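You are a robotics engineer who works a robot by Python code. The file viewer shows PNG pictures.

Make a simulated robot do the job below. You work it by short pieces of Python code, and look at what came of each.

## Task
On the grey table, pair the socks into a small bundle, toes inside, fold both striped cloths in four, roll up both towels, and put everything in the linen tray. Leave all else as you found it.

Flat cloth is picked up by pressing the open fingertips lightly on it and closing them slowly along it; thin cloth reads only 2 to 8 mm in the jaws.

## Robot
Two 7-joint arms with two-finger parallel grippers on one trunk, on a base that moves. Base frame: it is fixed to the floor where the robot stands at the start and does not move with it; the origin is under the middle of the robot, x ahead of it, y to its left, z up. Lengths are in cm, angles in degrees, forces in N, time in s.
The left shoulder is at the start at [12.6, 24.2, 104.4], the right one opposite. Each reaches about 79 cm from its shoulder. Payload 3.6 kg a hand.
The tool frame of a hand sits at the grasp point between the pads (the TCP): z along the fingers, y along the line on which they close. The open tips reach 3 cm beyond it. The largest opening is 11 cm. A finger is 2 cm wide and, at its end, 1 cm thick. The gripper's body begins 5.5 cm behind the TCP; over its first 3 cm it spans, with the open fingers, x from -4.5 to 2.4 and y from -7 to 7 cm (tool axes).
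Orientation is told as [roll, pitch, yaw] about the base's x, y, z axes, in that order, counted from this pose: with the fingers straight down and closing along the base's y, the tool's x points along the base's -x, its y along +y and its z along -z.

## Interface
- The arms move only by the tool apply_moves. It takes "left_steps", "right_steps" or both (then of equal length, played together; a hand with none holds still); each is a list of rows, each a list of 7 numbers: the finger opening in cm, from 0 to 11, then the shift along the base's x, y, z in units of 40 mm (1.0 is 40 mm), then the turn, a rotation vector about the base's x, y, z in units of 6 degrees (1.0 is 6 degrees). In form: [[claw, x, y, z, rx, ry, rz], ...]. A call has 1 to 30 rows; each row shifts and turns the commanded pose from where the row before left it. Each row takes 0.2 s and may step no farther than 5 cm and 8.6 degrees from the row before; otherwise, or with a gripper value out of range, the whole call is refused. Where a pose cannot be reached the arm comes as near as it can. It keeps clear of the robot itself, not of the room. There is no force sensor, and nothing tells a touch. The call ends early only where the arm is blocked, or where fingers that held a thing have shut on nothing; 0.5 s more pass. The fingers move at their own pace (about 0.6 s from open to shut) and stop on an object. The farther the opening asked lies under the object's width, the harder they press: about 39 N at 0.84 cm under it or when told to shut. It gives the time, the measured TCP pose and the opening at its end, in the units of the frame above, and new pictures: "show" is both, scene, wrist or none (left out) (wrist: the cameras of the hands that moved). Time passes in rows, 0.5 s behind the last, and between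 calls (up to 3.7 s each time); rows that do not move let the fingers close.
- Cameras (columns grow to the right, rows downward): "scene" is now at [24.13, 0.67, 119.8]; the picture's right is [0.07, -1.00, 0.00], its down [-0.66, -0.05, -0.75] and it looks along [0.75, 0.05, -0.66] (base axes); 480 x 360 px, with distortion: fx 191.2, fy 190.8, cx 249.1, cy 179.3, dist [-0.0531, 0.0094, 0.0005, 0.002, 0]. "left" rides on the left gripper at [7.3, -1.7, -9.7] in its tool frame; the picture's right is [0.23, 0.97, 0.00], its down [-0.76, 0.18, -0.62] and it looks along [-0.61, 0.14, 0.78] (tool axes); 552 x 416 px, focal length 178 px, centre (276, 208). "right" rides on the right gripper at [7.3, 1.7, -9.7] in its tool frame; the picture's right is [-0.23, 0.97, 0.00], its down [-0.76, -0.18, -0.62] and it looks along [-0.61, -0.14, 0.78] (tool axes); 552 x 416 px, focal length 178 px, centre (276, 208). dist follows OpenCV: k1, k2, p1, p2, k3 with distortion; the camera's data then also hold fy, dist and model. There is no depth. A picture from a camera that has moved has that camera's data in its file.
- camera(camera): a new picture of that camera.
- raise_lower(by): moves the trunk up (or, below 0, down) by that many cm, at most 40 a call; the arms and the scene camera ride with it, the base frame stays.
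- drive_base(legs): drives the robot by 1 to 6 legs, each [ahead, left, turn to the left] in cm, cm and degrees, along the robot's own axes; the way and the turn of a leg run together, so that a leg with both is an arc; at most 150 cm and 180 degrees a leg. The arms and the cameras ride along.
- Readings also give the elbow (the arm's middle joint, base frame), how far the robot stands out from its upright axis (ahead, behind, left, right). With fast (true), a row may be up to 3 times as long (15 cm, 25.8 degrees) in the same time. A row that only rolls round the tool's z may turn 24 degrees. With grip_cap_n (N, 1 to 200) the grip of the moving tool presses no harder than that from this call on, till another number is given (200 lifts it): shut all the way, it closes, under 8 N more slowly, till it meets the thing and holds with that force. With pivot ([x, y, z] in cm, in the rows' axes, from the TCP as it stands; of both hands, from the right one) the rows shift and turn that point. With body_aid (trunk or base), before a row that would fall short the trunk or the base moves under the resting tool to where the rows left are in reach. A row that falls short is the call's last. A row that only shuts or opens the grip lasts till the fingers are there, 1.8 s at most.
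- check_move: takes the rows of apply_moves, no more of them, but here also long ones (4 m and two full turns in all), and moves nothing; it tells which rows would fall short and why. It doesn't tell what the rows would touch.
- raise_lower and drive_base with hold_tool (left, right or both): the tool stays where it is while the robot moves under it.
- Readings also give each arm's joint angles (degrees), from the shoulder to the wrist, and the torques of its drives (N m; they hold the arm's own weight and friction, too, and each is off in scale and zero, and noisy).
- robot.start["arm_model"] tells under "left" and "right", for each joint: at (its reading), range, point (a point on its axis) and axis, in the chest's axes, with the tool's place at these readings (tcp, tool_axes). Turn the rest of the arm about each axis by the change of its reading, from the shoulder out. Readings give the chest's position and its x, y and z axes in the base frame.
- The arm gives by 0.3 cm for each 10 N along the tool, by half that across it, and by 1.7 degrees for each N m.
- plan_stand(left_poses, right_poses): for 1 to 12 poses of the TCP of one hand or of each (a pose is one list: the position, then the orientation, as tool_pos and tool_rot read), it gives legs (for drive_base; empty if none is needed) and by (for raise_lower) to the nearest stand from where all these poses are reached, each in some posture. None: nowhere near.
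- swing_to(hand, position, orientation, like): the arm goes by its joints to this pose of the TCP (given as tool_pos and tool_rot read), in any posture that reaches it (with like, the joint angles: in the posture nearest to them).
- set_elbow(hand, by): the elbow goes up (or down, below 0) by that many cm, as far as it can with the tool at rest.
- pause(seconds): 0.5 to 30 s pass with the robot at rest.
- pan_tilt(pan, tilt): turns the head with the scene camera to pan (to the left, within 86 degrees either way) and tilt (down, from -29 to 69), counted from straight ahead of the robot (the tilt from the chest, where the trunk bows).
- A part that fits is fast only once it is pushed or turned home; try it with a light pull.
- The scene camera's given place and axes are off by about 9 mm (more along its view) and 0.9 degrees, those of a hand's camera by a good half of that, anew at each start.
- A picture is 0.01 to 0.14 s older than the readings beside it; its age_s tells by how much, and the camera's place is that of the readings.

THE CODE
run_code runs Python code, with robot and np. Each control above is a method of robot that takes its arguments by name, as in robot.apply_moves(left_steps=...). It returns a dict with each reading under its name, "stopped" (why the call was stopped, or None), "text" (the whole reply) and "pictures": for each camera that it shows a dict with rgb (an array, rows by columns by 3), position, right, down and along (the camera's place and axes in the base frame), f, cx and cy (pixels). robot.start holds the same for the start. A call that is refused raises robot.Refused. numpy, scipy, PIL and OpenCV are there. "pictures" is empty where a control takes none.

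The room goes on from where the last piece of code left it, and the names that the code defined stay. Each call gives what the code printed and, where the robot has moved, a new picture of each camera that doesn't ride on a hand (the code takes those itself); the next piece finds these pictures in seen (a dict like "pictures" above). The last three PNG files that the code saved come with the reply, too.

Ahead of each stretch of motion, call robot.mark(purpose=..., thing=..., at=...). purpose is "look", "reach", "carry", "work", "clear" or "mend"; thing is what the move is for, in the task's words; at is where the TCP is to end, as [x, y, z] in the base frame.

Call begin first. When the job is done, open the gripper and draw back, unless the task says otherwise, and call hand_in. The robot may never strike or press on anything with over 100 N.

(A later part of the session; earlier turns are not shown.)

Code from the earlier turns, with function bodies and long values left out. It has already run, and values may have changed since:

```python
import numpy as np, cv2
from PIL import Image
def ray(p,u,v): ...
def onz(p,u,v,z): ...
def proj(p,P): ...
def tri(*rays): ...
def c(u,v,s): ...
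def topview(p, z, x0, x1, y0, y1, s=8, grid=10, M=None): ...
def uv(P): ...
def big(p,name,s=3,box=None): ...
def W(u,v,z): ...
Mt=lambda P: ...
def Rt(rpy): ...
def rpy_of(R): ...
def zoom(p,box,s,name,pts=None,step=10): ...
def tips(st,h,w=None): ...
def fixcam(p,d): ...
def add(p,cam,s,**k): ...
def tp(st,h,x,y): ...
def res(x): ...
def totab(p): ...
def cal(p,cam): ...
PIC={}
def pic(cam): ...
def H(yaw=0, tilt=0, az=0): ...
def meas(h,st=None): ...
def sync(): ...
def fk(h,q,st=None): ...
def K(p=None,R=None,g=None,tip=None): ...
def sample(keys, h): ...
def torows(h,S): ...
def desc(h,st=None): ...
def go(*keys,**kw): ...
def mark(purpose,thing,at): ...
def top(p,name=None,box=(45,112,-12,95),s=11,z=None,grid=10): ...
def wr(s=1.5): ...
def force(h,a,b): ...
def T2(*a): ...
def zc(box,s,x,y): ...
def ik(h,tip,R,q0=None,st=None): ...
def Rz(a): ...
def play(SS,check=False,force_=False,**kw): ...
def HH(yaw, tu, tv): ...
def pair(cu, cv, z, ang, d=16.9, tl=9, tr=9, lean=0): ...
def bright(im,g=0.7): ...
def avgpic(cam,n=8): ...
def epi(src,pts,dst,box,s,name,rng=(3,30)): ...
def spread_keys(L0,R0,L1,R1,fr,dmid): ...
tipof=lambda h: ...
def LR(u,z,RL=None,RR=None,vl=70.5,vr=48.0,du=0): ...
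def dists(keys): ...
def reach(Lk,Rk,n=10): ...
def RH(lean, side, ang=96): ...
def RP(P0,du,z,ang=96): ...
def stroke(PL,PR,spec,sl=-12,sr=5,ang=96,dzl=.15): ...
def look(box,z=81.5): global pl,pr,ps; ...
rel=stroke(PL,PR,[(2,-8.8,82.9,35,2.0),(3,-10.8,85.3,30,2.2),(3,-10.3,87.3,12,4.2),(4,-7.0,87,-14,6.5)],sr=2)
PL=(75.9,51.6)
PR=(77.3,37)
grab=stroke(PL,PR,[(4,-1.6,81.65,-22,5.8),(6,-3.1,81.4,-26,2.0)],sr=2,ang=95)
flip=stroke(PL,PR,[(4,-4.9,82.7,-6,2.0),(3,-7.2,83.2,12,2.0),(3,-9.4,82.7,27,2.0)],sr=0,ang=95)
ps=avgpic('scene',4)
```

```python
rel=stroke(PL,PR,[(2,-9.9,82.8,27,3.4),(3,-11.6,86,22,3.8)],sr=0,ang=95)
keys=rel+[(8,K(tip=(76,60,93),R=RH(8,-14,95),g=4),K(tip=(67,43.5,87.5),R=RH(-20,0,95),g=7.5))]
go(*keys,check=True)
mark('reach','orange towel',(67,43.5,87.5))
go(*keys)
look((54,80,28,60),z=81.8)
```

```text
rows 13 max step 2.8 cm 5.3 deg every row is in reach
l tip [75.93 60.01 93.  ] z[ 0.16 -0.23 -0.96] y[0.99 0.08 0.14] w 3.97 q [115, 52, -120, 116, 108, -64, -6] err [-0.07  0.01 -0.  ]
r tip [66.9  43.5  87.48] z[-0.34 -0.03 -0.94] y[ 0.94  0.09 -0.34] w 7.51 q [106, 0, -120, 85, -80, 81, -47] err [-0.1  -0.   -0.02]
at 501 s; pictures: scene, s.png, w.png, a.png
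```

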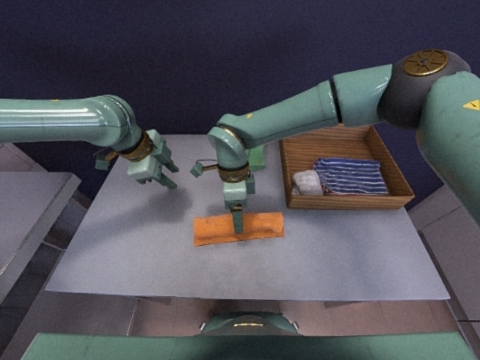

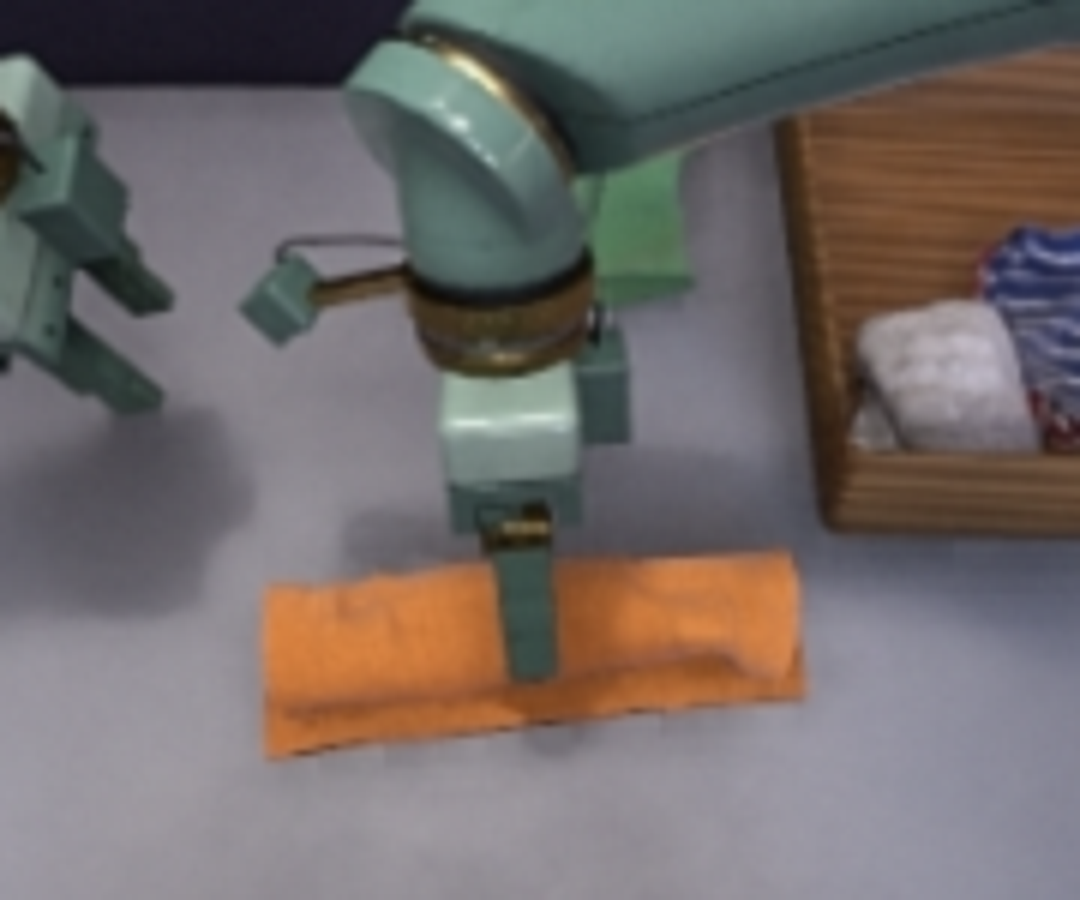

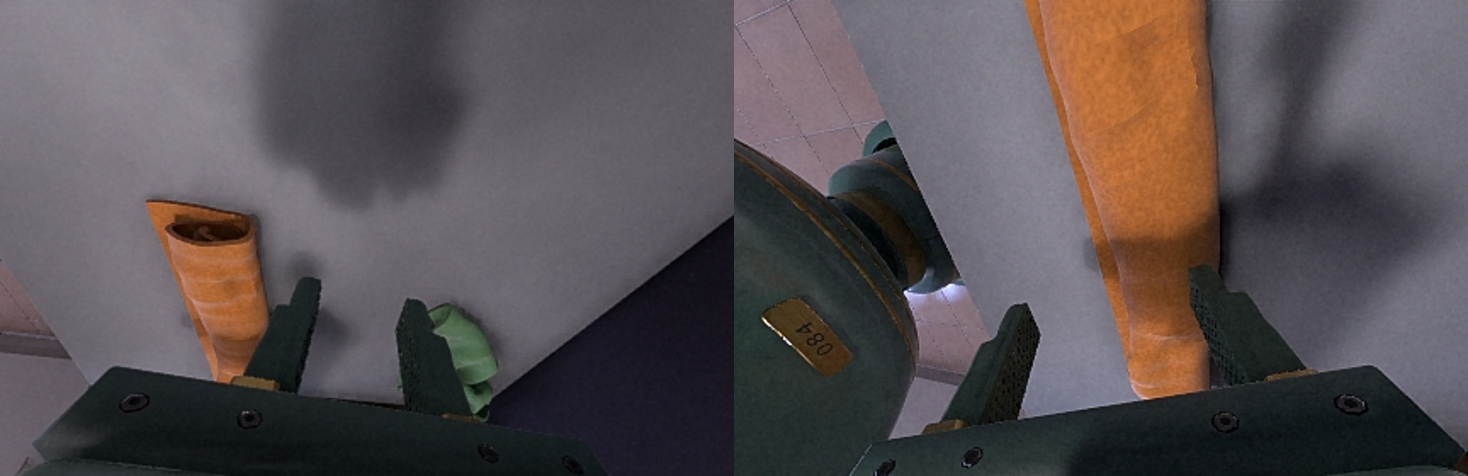

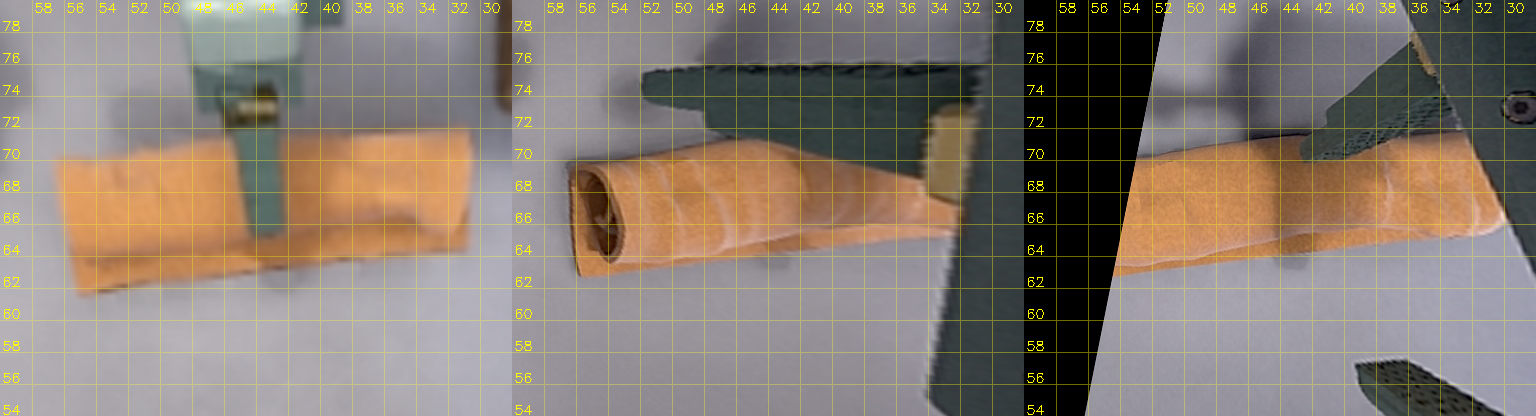

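```python
mark('reach','orange towel',(67.5,43.7,80.35))
go((5,None,K(tip=(67.5,43.7,80.4),R=RH(0,0,95),g=8.8)),(7,None,K(tip=(67.7,43.7,80.35),R=RH(3,0,95),g=2.6)),(1,None,K()))
wr(1.7);Image.open('w.png').save('w0.png')
mark('carry','orange towel',(102,12,82.4))
go((6,None,K(tip=(72,41,93),R=RH(8,0,94))))
ps=avgpic('scene',3);big(ps,'s.png',6,box=(150,120,330,270));wr(1.7)
```

```text
r tip [67.66 43.73 80.36] z[ 0.05  0.   -1.  ] y[0.99 0.09 0.05] w 2.52 q [105, -4, -129, 98, -107, 59, -9] err [-0.04  0.03  0.01]
r tip [71.96 41.   93.  ] z[ 0.14  0.01 -0.99] y[0.99 0.07 0.14] w 2.52 q [122, 5, -123, 106, -99, 65, -18] err [-0.04 -0.   -0.  ]
at 507 s; pictures: scene, w0.png, s.png, w.png
```

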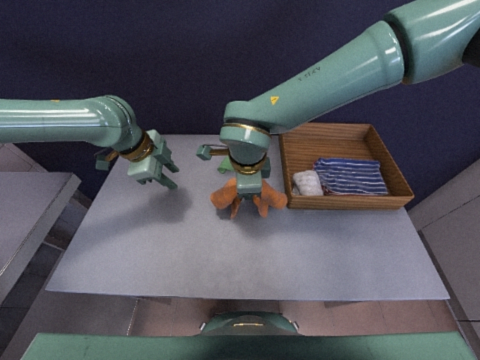

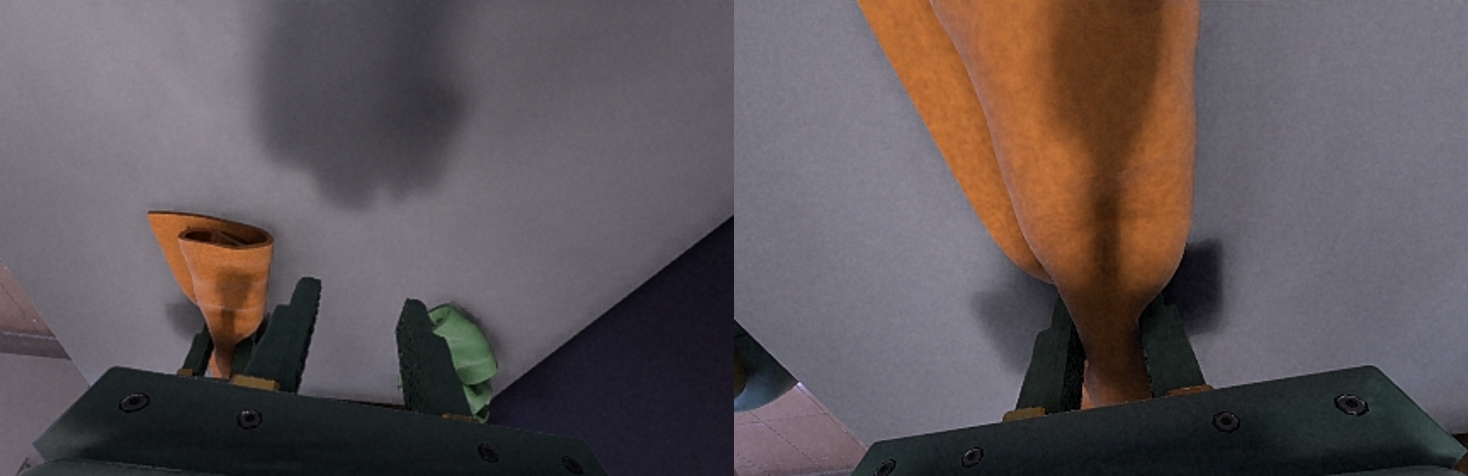

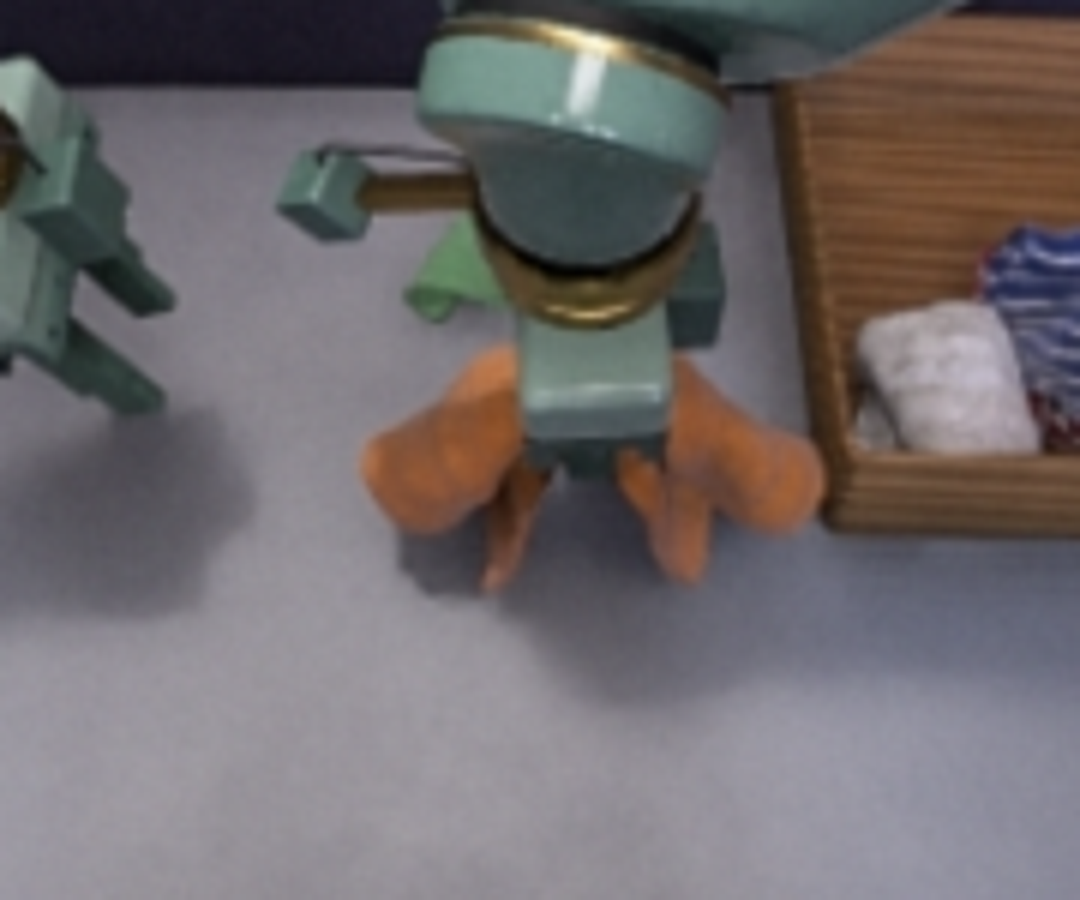

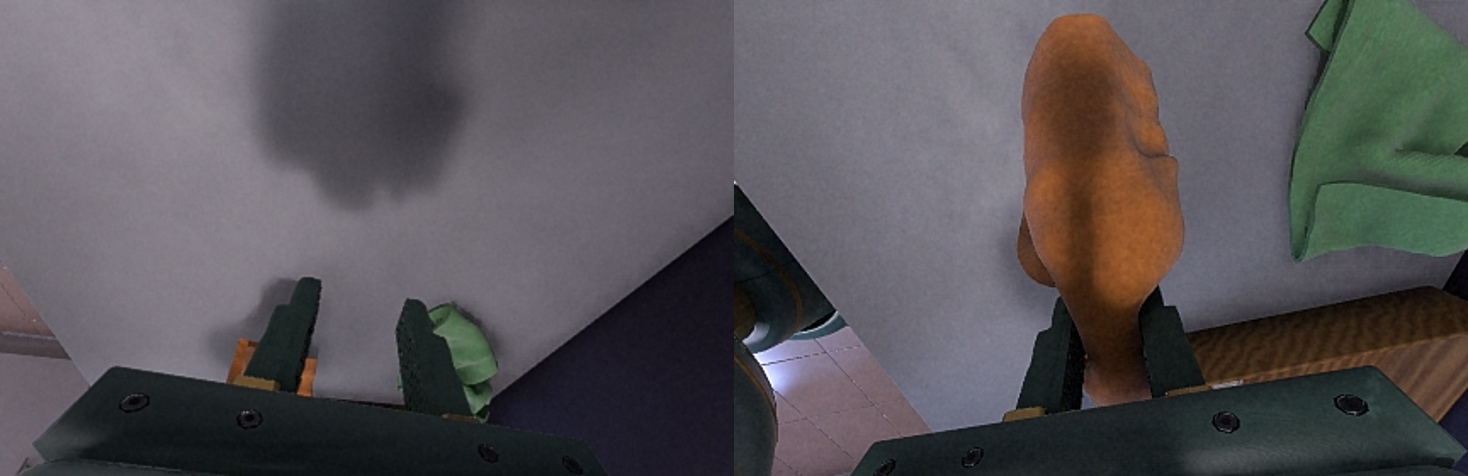

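```python
keys=[(5,None,K(tip=(60,44.5,92.3),R=RH(-5,0,92))),(5,None,K(tip=(68,44.5,88),R=RH(0,0,91))),(7,None,K(tip=(79,44.5,80.5),R=RH(3,0,90)))]
go(*keys,check=True)
mark('mend','orange towel',(79,44.5,80.5))
go(*keys)
ps=avgpic('scene',3);big(ps,'s.png',6,box=(150,120,330,270));wr(1.7)
```

```text
rows 17 max step 3.2 cm 2.6 deg every row is in reach
r tip [78.99 44.48 80.49] z[ 0.05  0.   -1.  ] y[ 1.   -0.    0.05] w 2.52 q [100, -6, -127, 70, -94, 64, -35] err [-0.01 -0.03 -0.01]
at 511 s; pictures: scene, s.png, w.png
```

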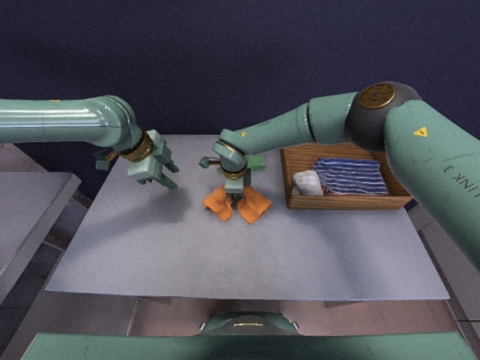

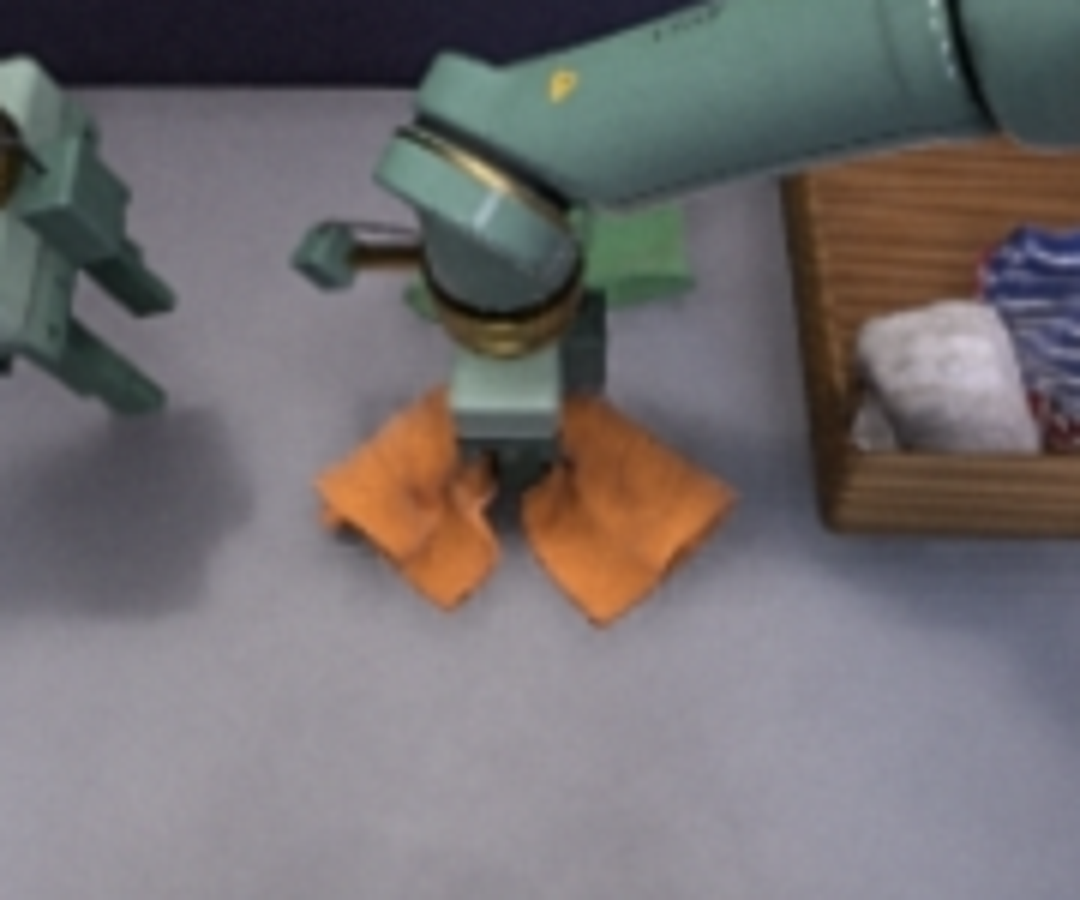

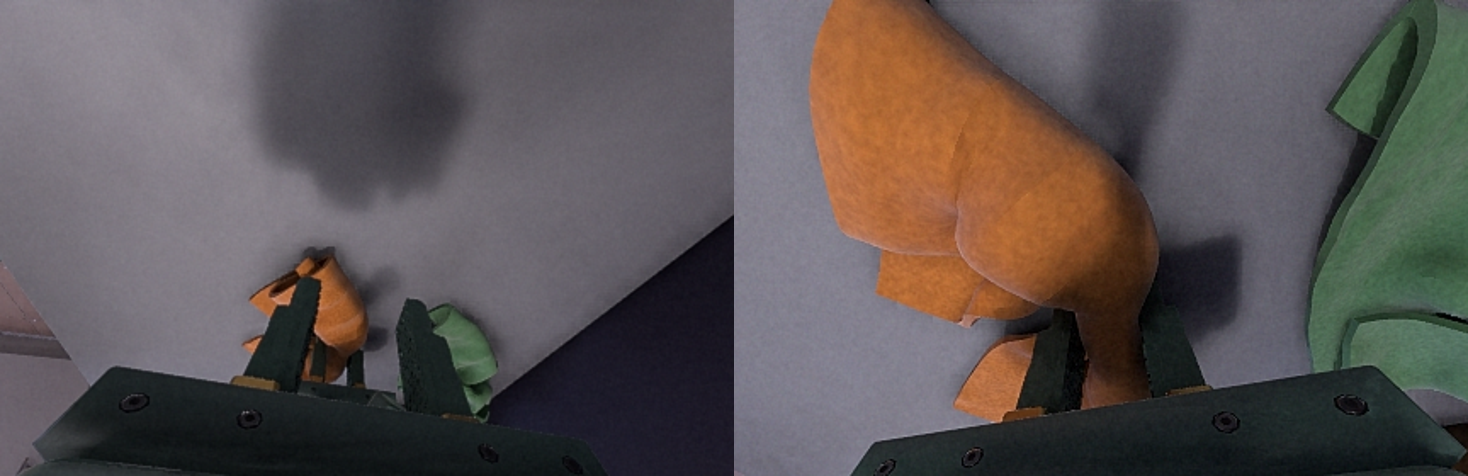

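```python
mark('mend','orange towel',(72,44.5,80.5))
go((6,None,K(tip=(72,44.5,80.6),R=RH(3,0,90))))
ps=avgpic('scene',3);big(ps,'s.png',6,box=(150,120,330,270));wr(1.7)
```

```text
r tip [72.   44.52 80.6 ] z[ 0.06  0.   -1.  ] y[ 1.   -0.    0.06] w 2.52 q [105, -6, -129, 88, -100, 59, -15] err [-0.01  0.01  0.  ]
at 512 s; pictures: scene, s.png, w.png
```

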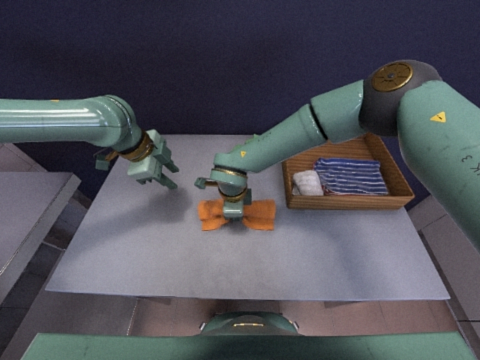

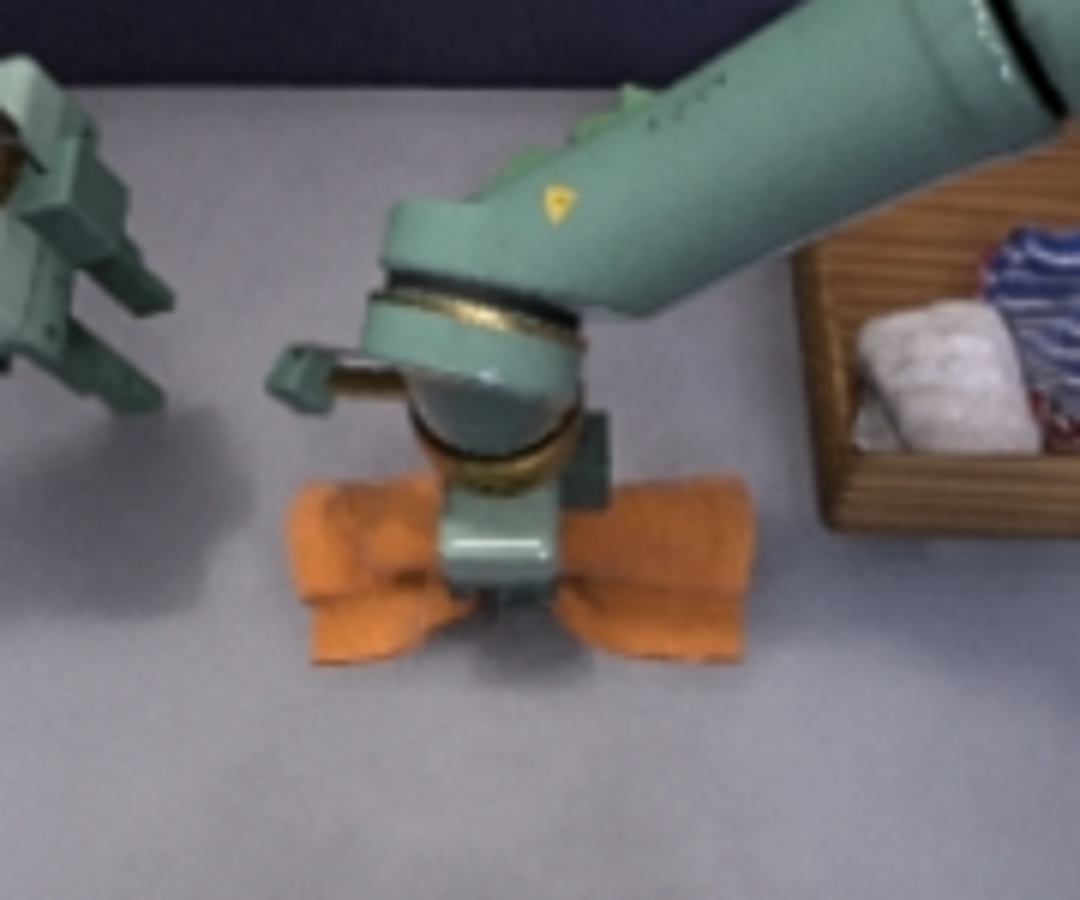

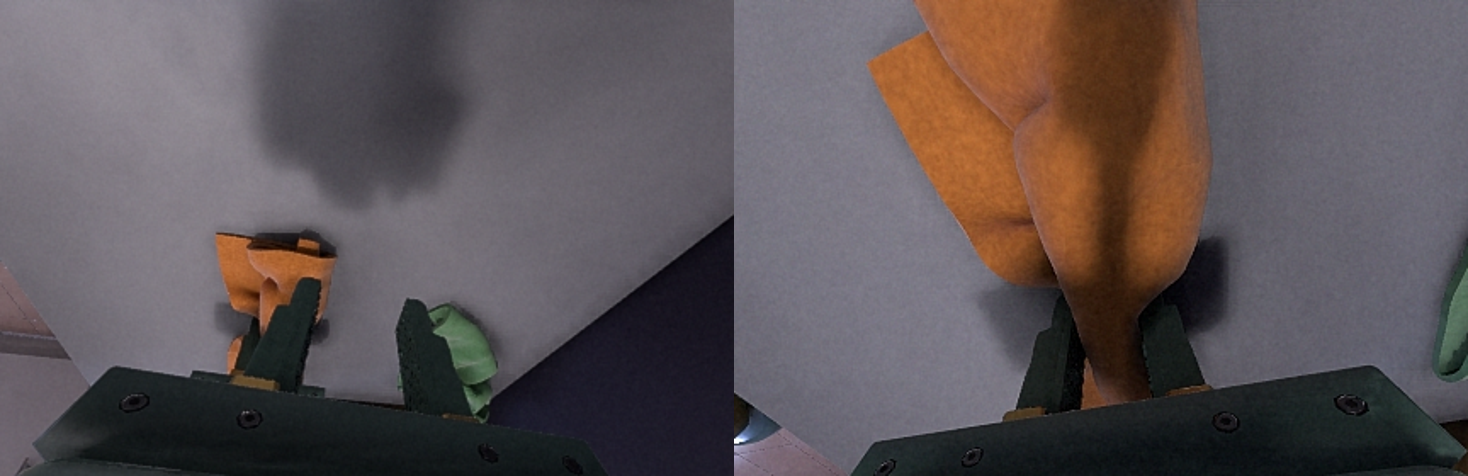

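```python
mark('reach','orange towel',(73,37.5,87.5))
go((4,None,K(tip=(71.5,44.5,80.9),g=8.5)),(3,None,K(tip=(71.8,44.5,87.5))))
go((6,K(tip=(73.5,51.7,87.5),R=RH(-14,-12,90),g=7),K(tip=(73.5,37.2,87.5),R=RH(-14,2,90),g=7)))
look((58,84,28,60),z=81.8)
```

```text
r tip [71.71 44.49 87.57] z[ 0.06  0.01 -1.  ] y[1.   0.   0.06] w 8.53 q [114, -3, -124, 94, -96, 64, -18] err [-0.1  -0.02  0.07]
l tip [73.49 51.72 87.49] z[-0.24 -0.21 -0.95] y[ 0.97  0.   -0.24] w 6.96 q [105, 30, -118, 96, 134, -73, -14] err [-0.01  0.01 -0.01]
r tip [73.45 37.26 87.46] z[-0.24  0.04 -0.97] y[ 0.97  0.   -0.24] w 6.93 q [108, 10, -123, 86, -82, 75, -48] err [-0.06  0.05 -0.04]
at 516 s; pictures: scene, s.png, w.png, a.png
```

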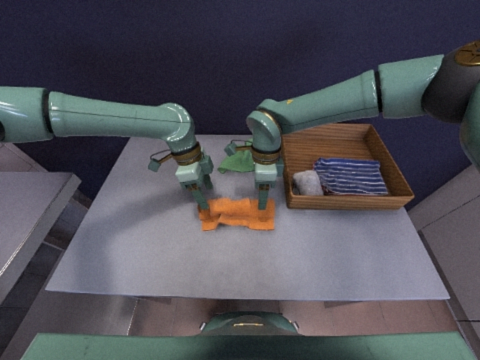

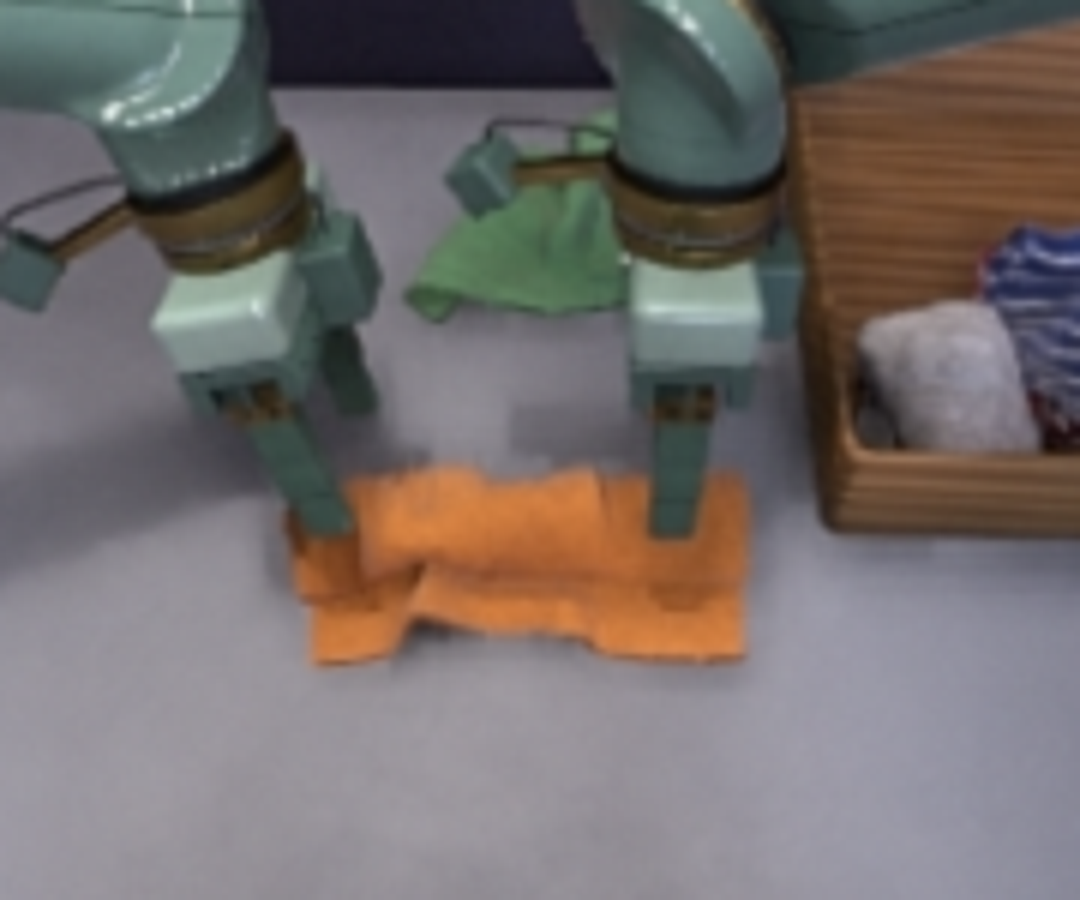

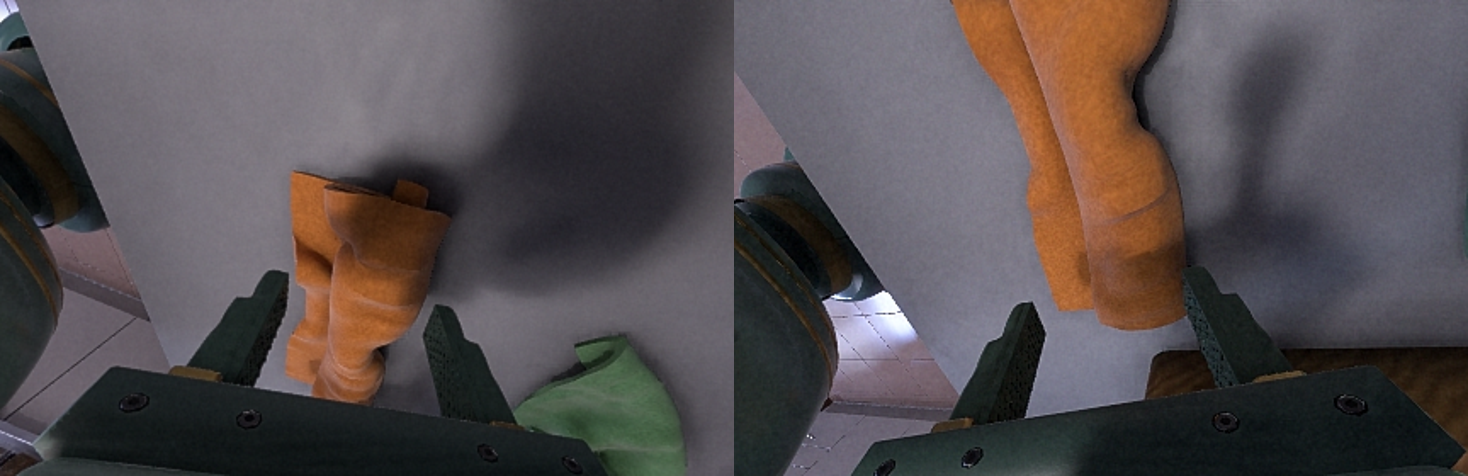

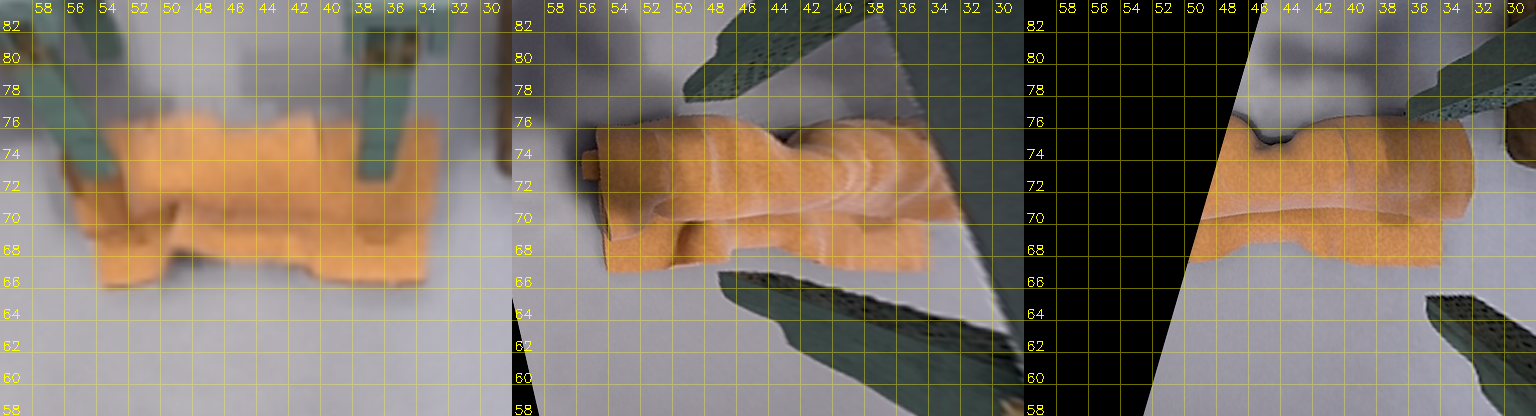

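```python
for ln in (32,36,40):
    for u in (101,102.5):
        print(ln,u,reach(K(tip=(u,48.8,82.7),R=RH(ln,-9,90)),K(tip=(u,30.6,82.7),R=RH(ln,9,90)))[:170])
```

```text
32 101 ok
32 102.5 ok
36 101 ok
36 102.5 ok
40 101 ok
40 102.5 ok
at 516 s; pictures: scene
```

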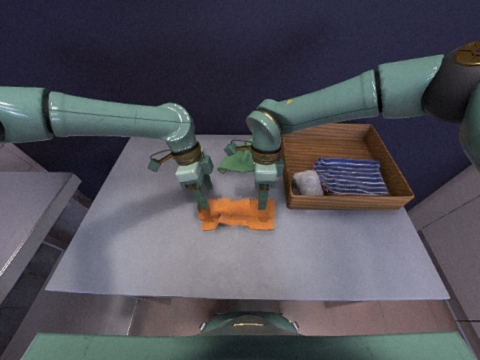

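```python
PL=(76.3,52.3);PR=(76.7,36.3)
grab=stroke(PL,PR,[(5,-1.8,81.65,-21,6.2),(6,-3.1,81.4,-25,1.7),(1,-3.1,81.4,-25,1.7)],sl=-10,sr=4,ang=90)
mark('reach','orange towel',RP(PR,-3.1,81.4,90))
go(*grab)
mark('carry','orange towel',(102,2,82.7))
go((4,K(tip=(72.6,53.5,83.5),R=RH(-8,-9,90)),K(tip=(72.8,35.2,83.4),R=RH(-8,6,90))),(7,K(tip=(76,51.5,99),R=RH(18,-9,90)),K(tip=(76,33.1,99),R=RH(18,9,90))))
ps=avgpic('scene',3);big(ps,'s.png',6,box=(150,100,330,250));wr(1.7)
```

```text
l tip [73.19 52.34 81.51] z[-0.41 -0.18 -0.89] y[ 0.91  0.   -0.42] w 1.62 q [94, 24, -117, 79, 143, -82, -21] err [-0.02  0.04 -0.04]
r tip [73.56 36.3  81.38] z[-0.42  0.07 -0.91] y[ 0.91 -0.   -0.42] w 1.71 q [97, 7, -124, 68, -76, 82, -65] err [-0.04 -0.   -0.01]
l tip [75.99 51.56 99.02] z[ 0.31 -0.16 -0.94] y[0.95 0.   0.31] w 1.59 q [124, 36, -118, 121, 102, -68, 14] err [-0.02  0.06  0.02]
r tip [75.95 33.1  99.  ] z[ 0.3   0.15 -0.94] y[ 0.95 -0.    0.3 ] w 1.65 q [131, 26, -125, 119, -107, 59, -16] err [-0.04  0.02  0.  ]
at 522 s; pictures: scene, s.png, w.png
```

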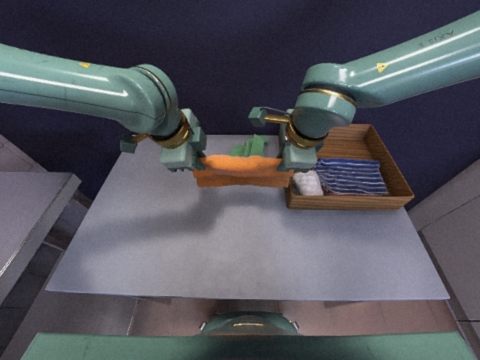

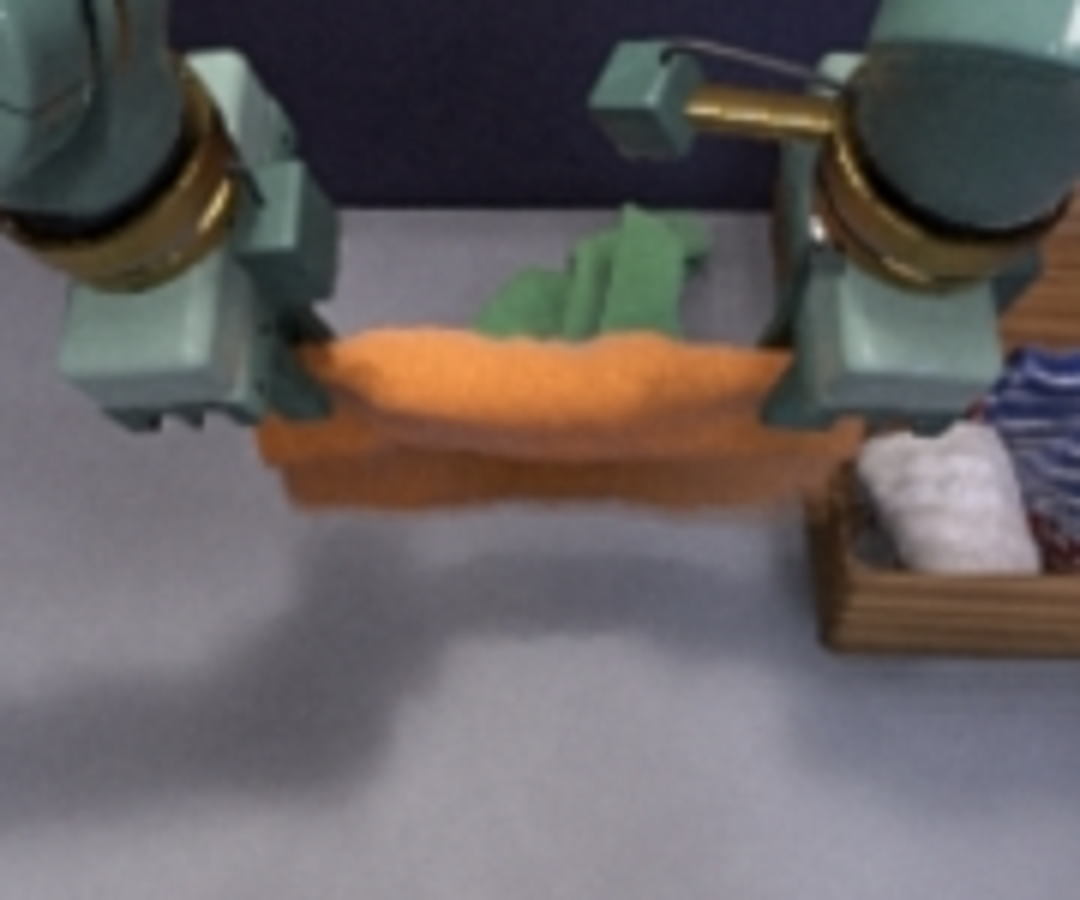

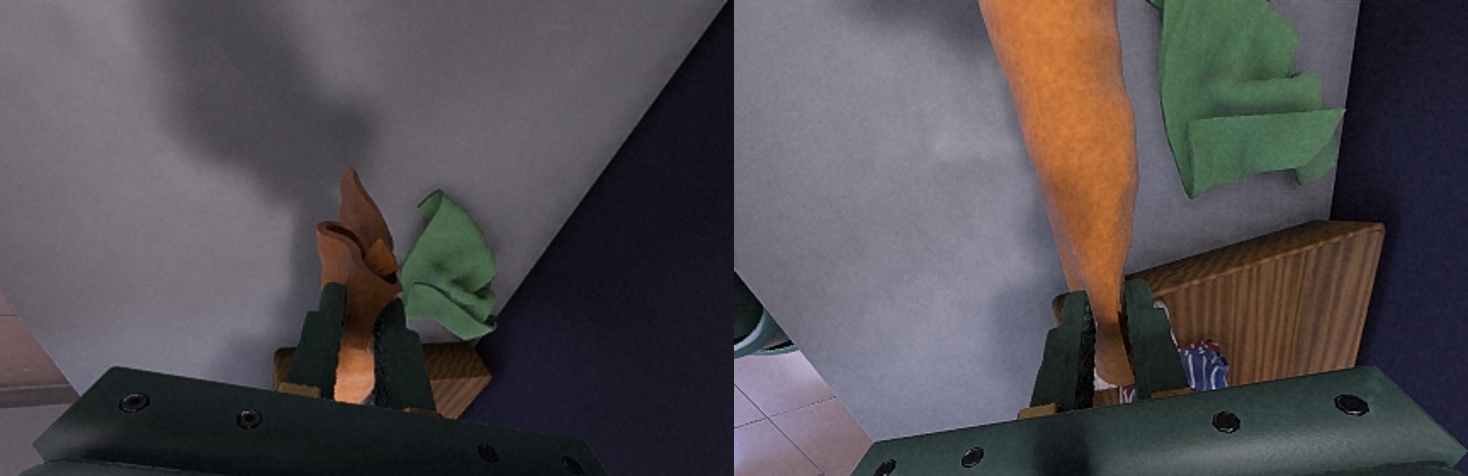

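```python
pl=pic('left')
Image.fromarray(bright(zoom(pl,(225,90,315,190),10,None))).save('a.png')
```

```text
at 524 s; pictures: a.png
```

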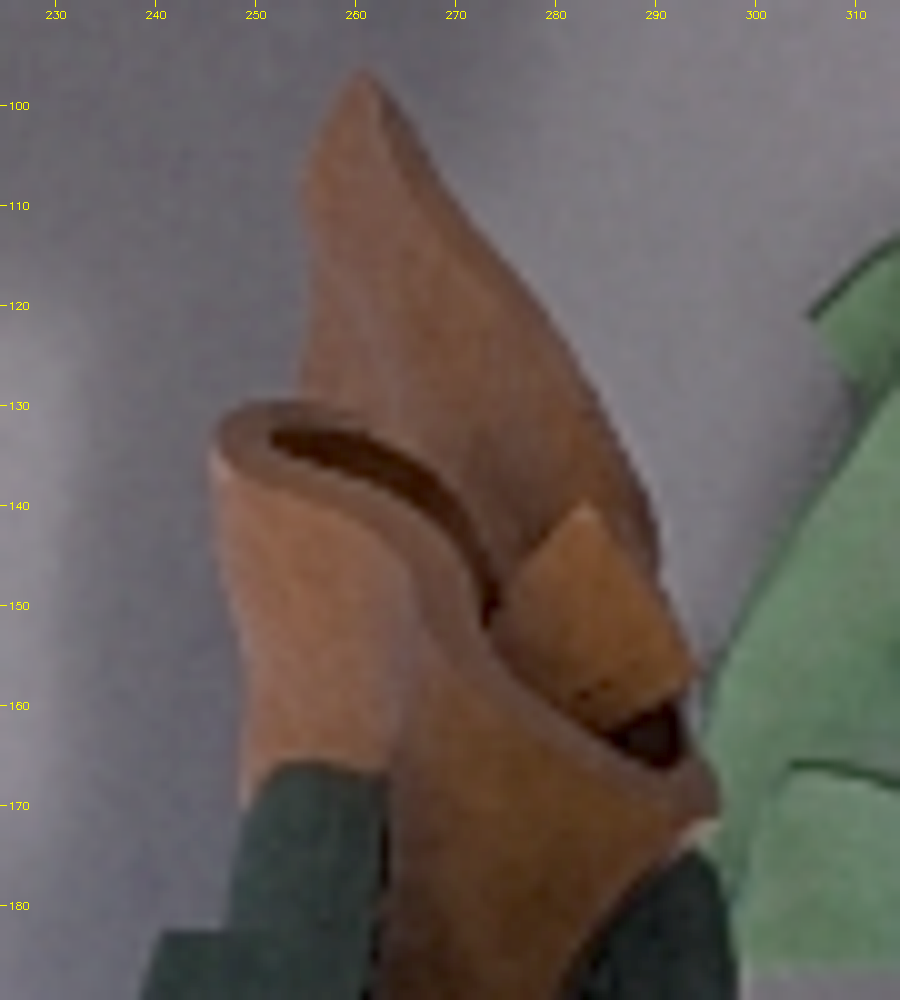

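```python
mark('carry','orange towel',(102,2,82.7))
ST=robot.drive_base(legs=[[0,-28.3,0]]);sync();print(tipof('left'),tipof('right'))
def two(u,vc,z,lean,d=18.4,sl=-9,sr=9,g=None):return K(tip=(u,vc+d/2,z+.1),R=RH(lean,sl,90),g=g),K(tip=(u,vc-d/2,z),R=RH(lean,sr,90),g=g)
go((8,*two(96,11,96,28)))
ps=avgpic('scene',3);big(ps,'s.png',6,box=(170,80,350,230));wr(1.7)
box=(72,110,-10,32)
Image.fromarray(np.hstack([bright(top(p,None,box,s=12,z=88.2,grid=5)) for p in (ps,PIC['left'],PIC['right'])])).save('a.png')
```

```text
[76.08909666 22.78463981 99.0237485 ] [76.01979278  4.33178055 98.98511839]
l tip [95.95 20.21 96.02] z[ 0.46 -0.15 -0.87] y[ 0.88 -0.    0.47] w 1.59 q [108, 19, -112, 75, 100, -60, -15] err [-0.05 -0.   -0.08]
r tip [95.97  1.9  96.04] z[ 0.46  0.16 -0.87] y[0.88 0.   0.47] w 1.65 q [114, 19, -124, 77, -101, 50, -44] err [-0.03  0.1   0.04]
at 537 s; pictures: scene, s.png, w.png, a.png
```

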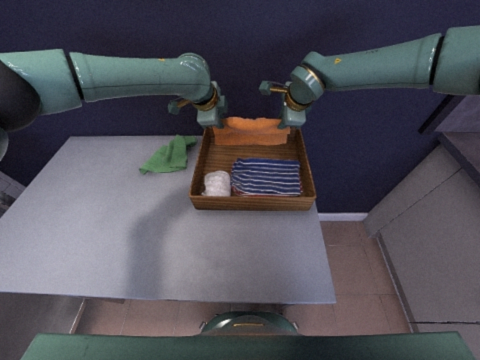

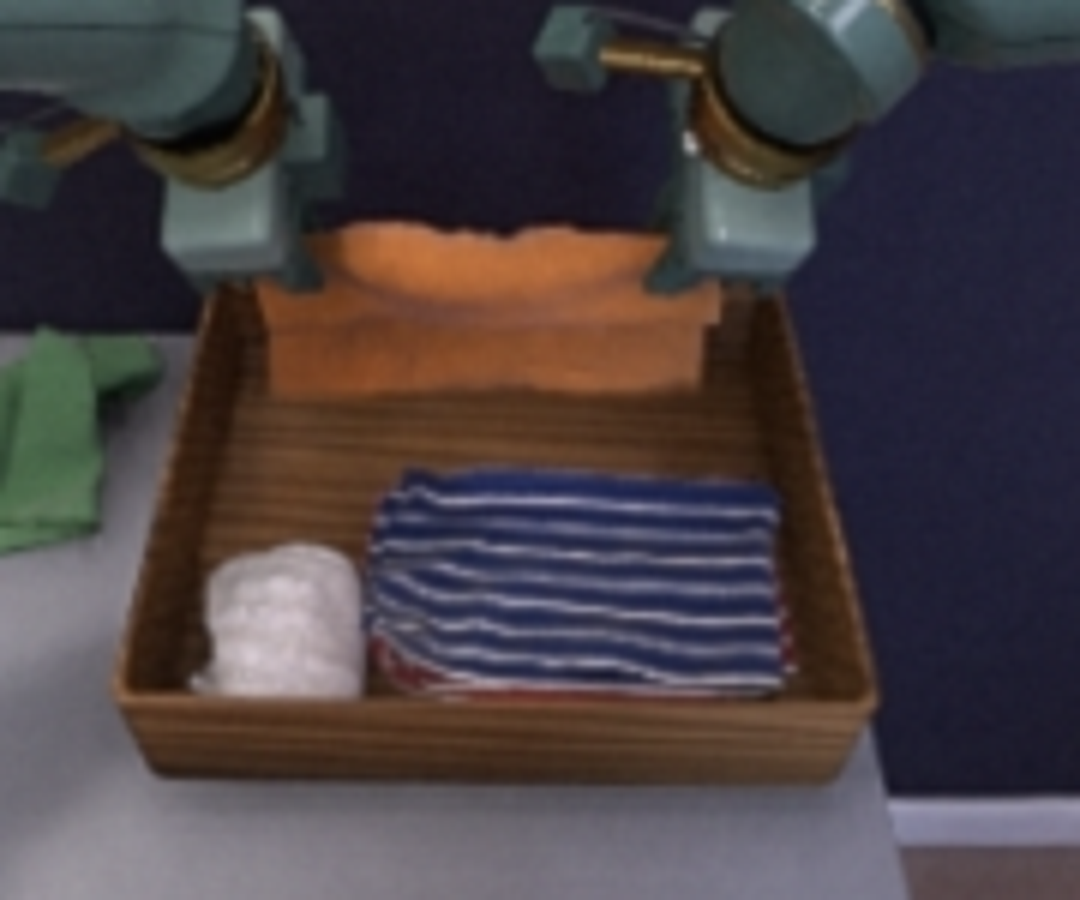

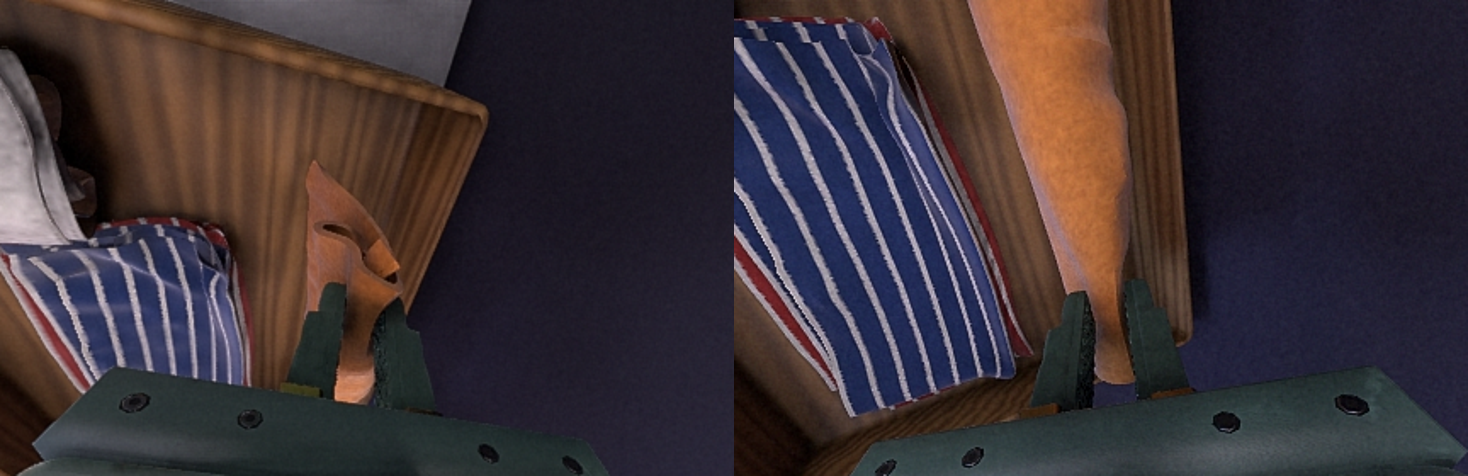

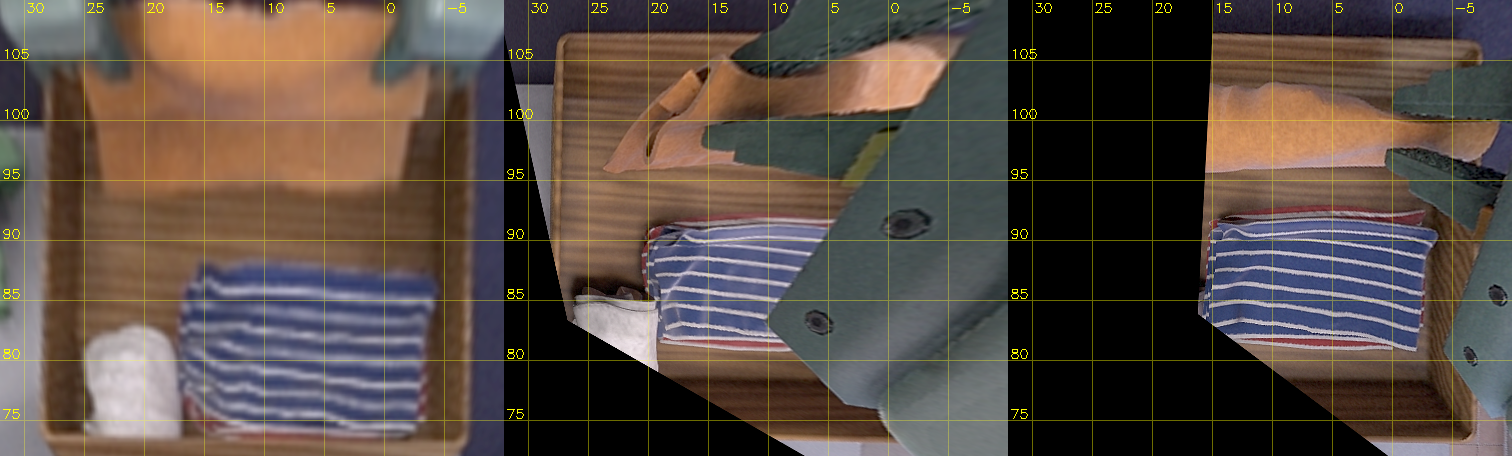

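```python
mark('carry','orange towel',(101.6,1.6,82.6))
go((4,*two(99,10.7,89.5,28)),(4,*two(102.6,10.7,84.6,30)),(3,*two(101.6,10.7,82.7,38)))
ps=avgpic('scene',3);big(ps,'s.png',6,box=(170,80,350,230));wr(1.7)
```

```text
l tip [101.59  19.92  82.9 ] z[ 0.61 -0.16 -0.78] y[ 0.79 -0.    0.62] w 1.57 q [90, 8, -118, 50, 78, -36, -19] err [-0.01  0.02  0.11]
r tip [101.55   1.61  82.74] z[ 0.61  0.16 -0.78] y[0.79 0.   0.62] w 1.68 q [94, 10, -127, 54, -114, 30, -32] err [-0.05  0.11  0.04]
at 540 s; pictures: scene, s.png, w.png
```

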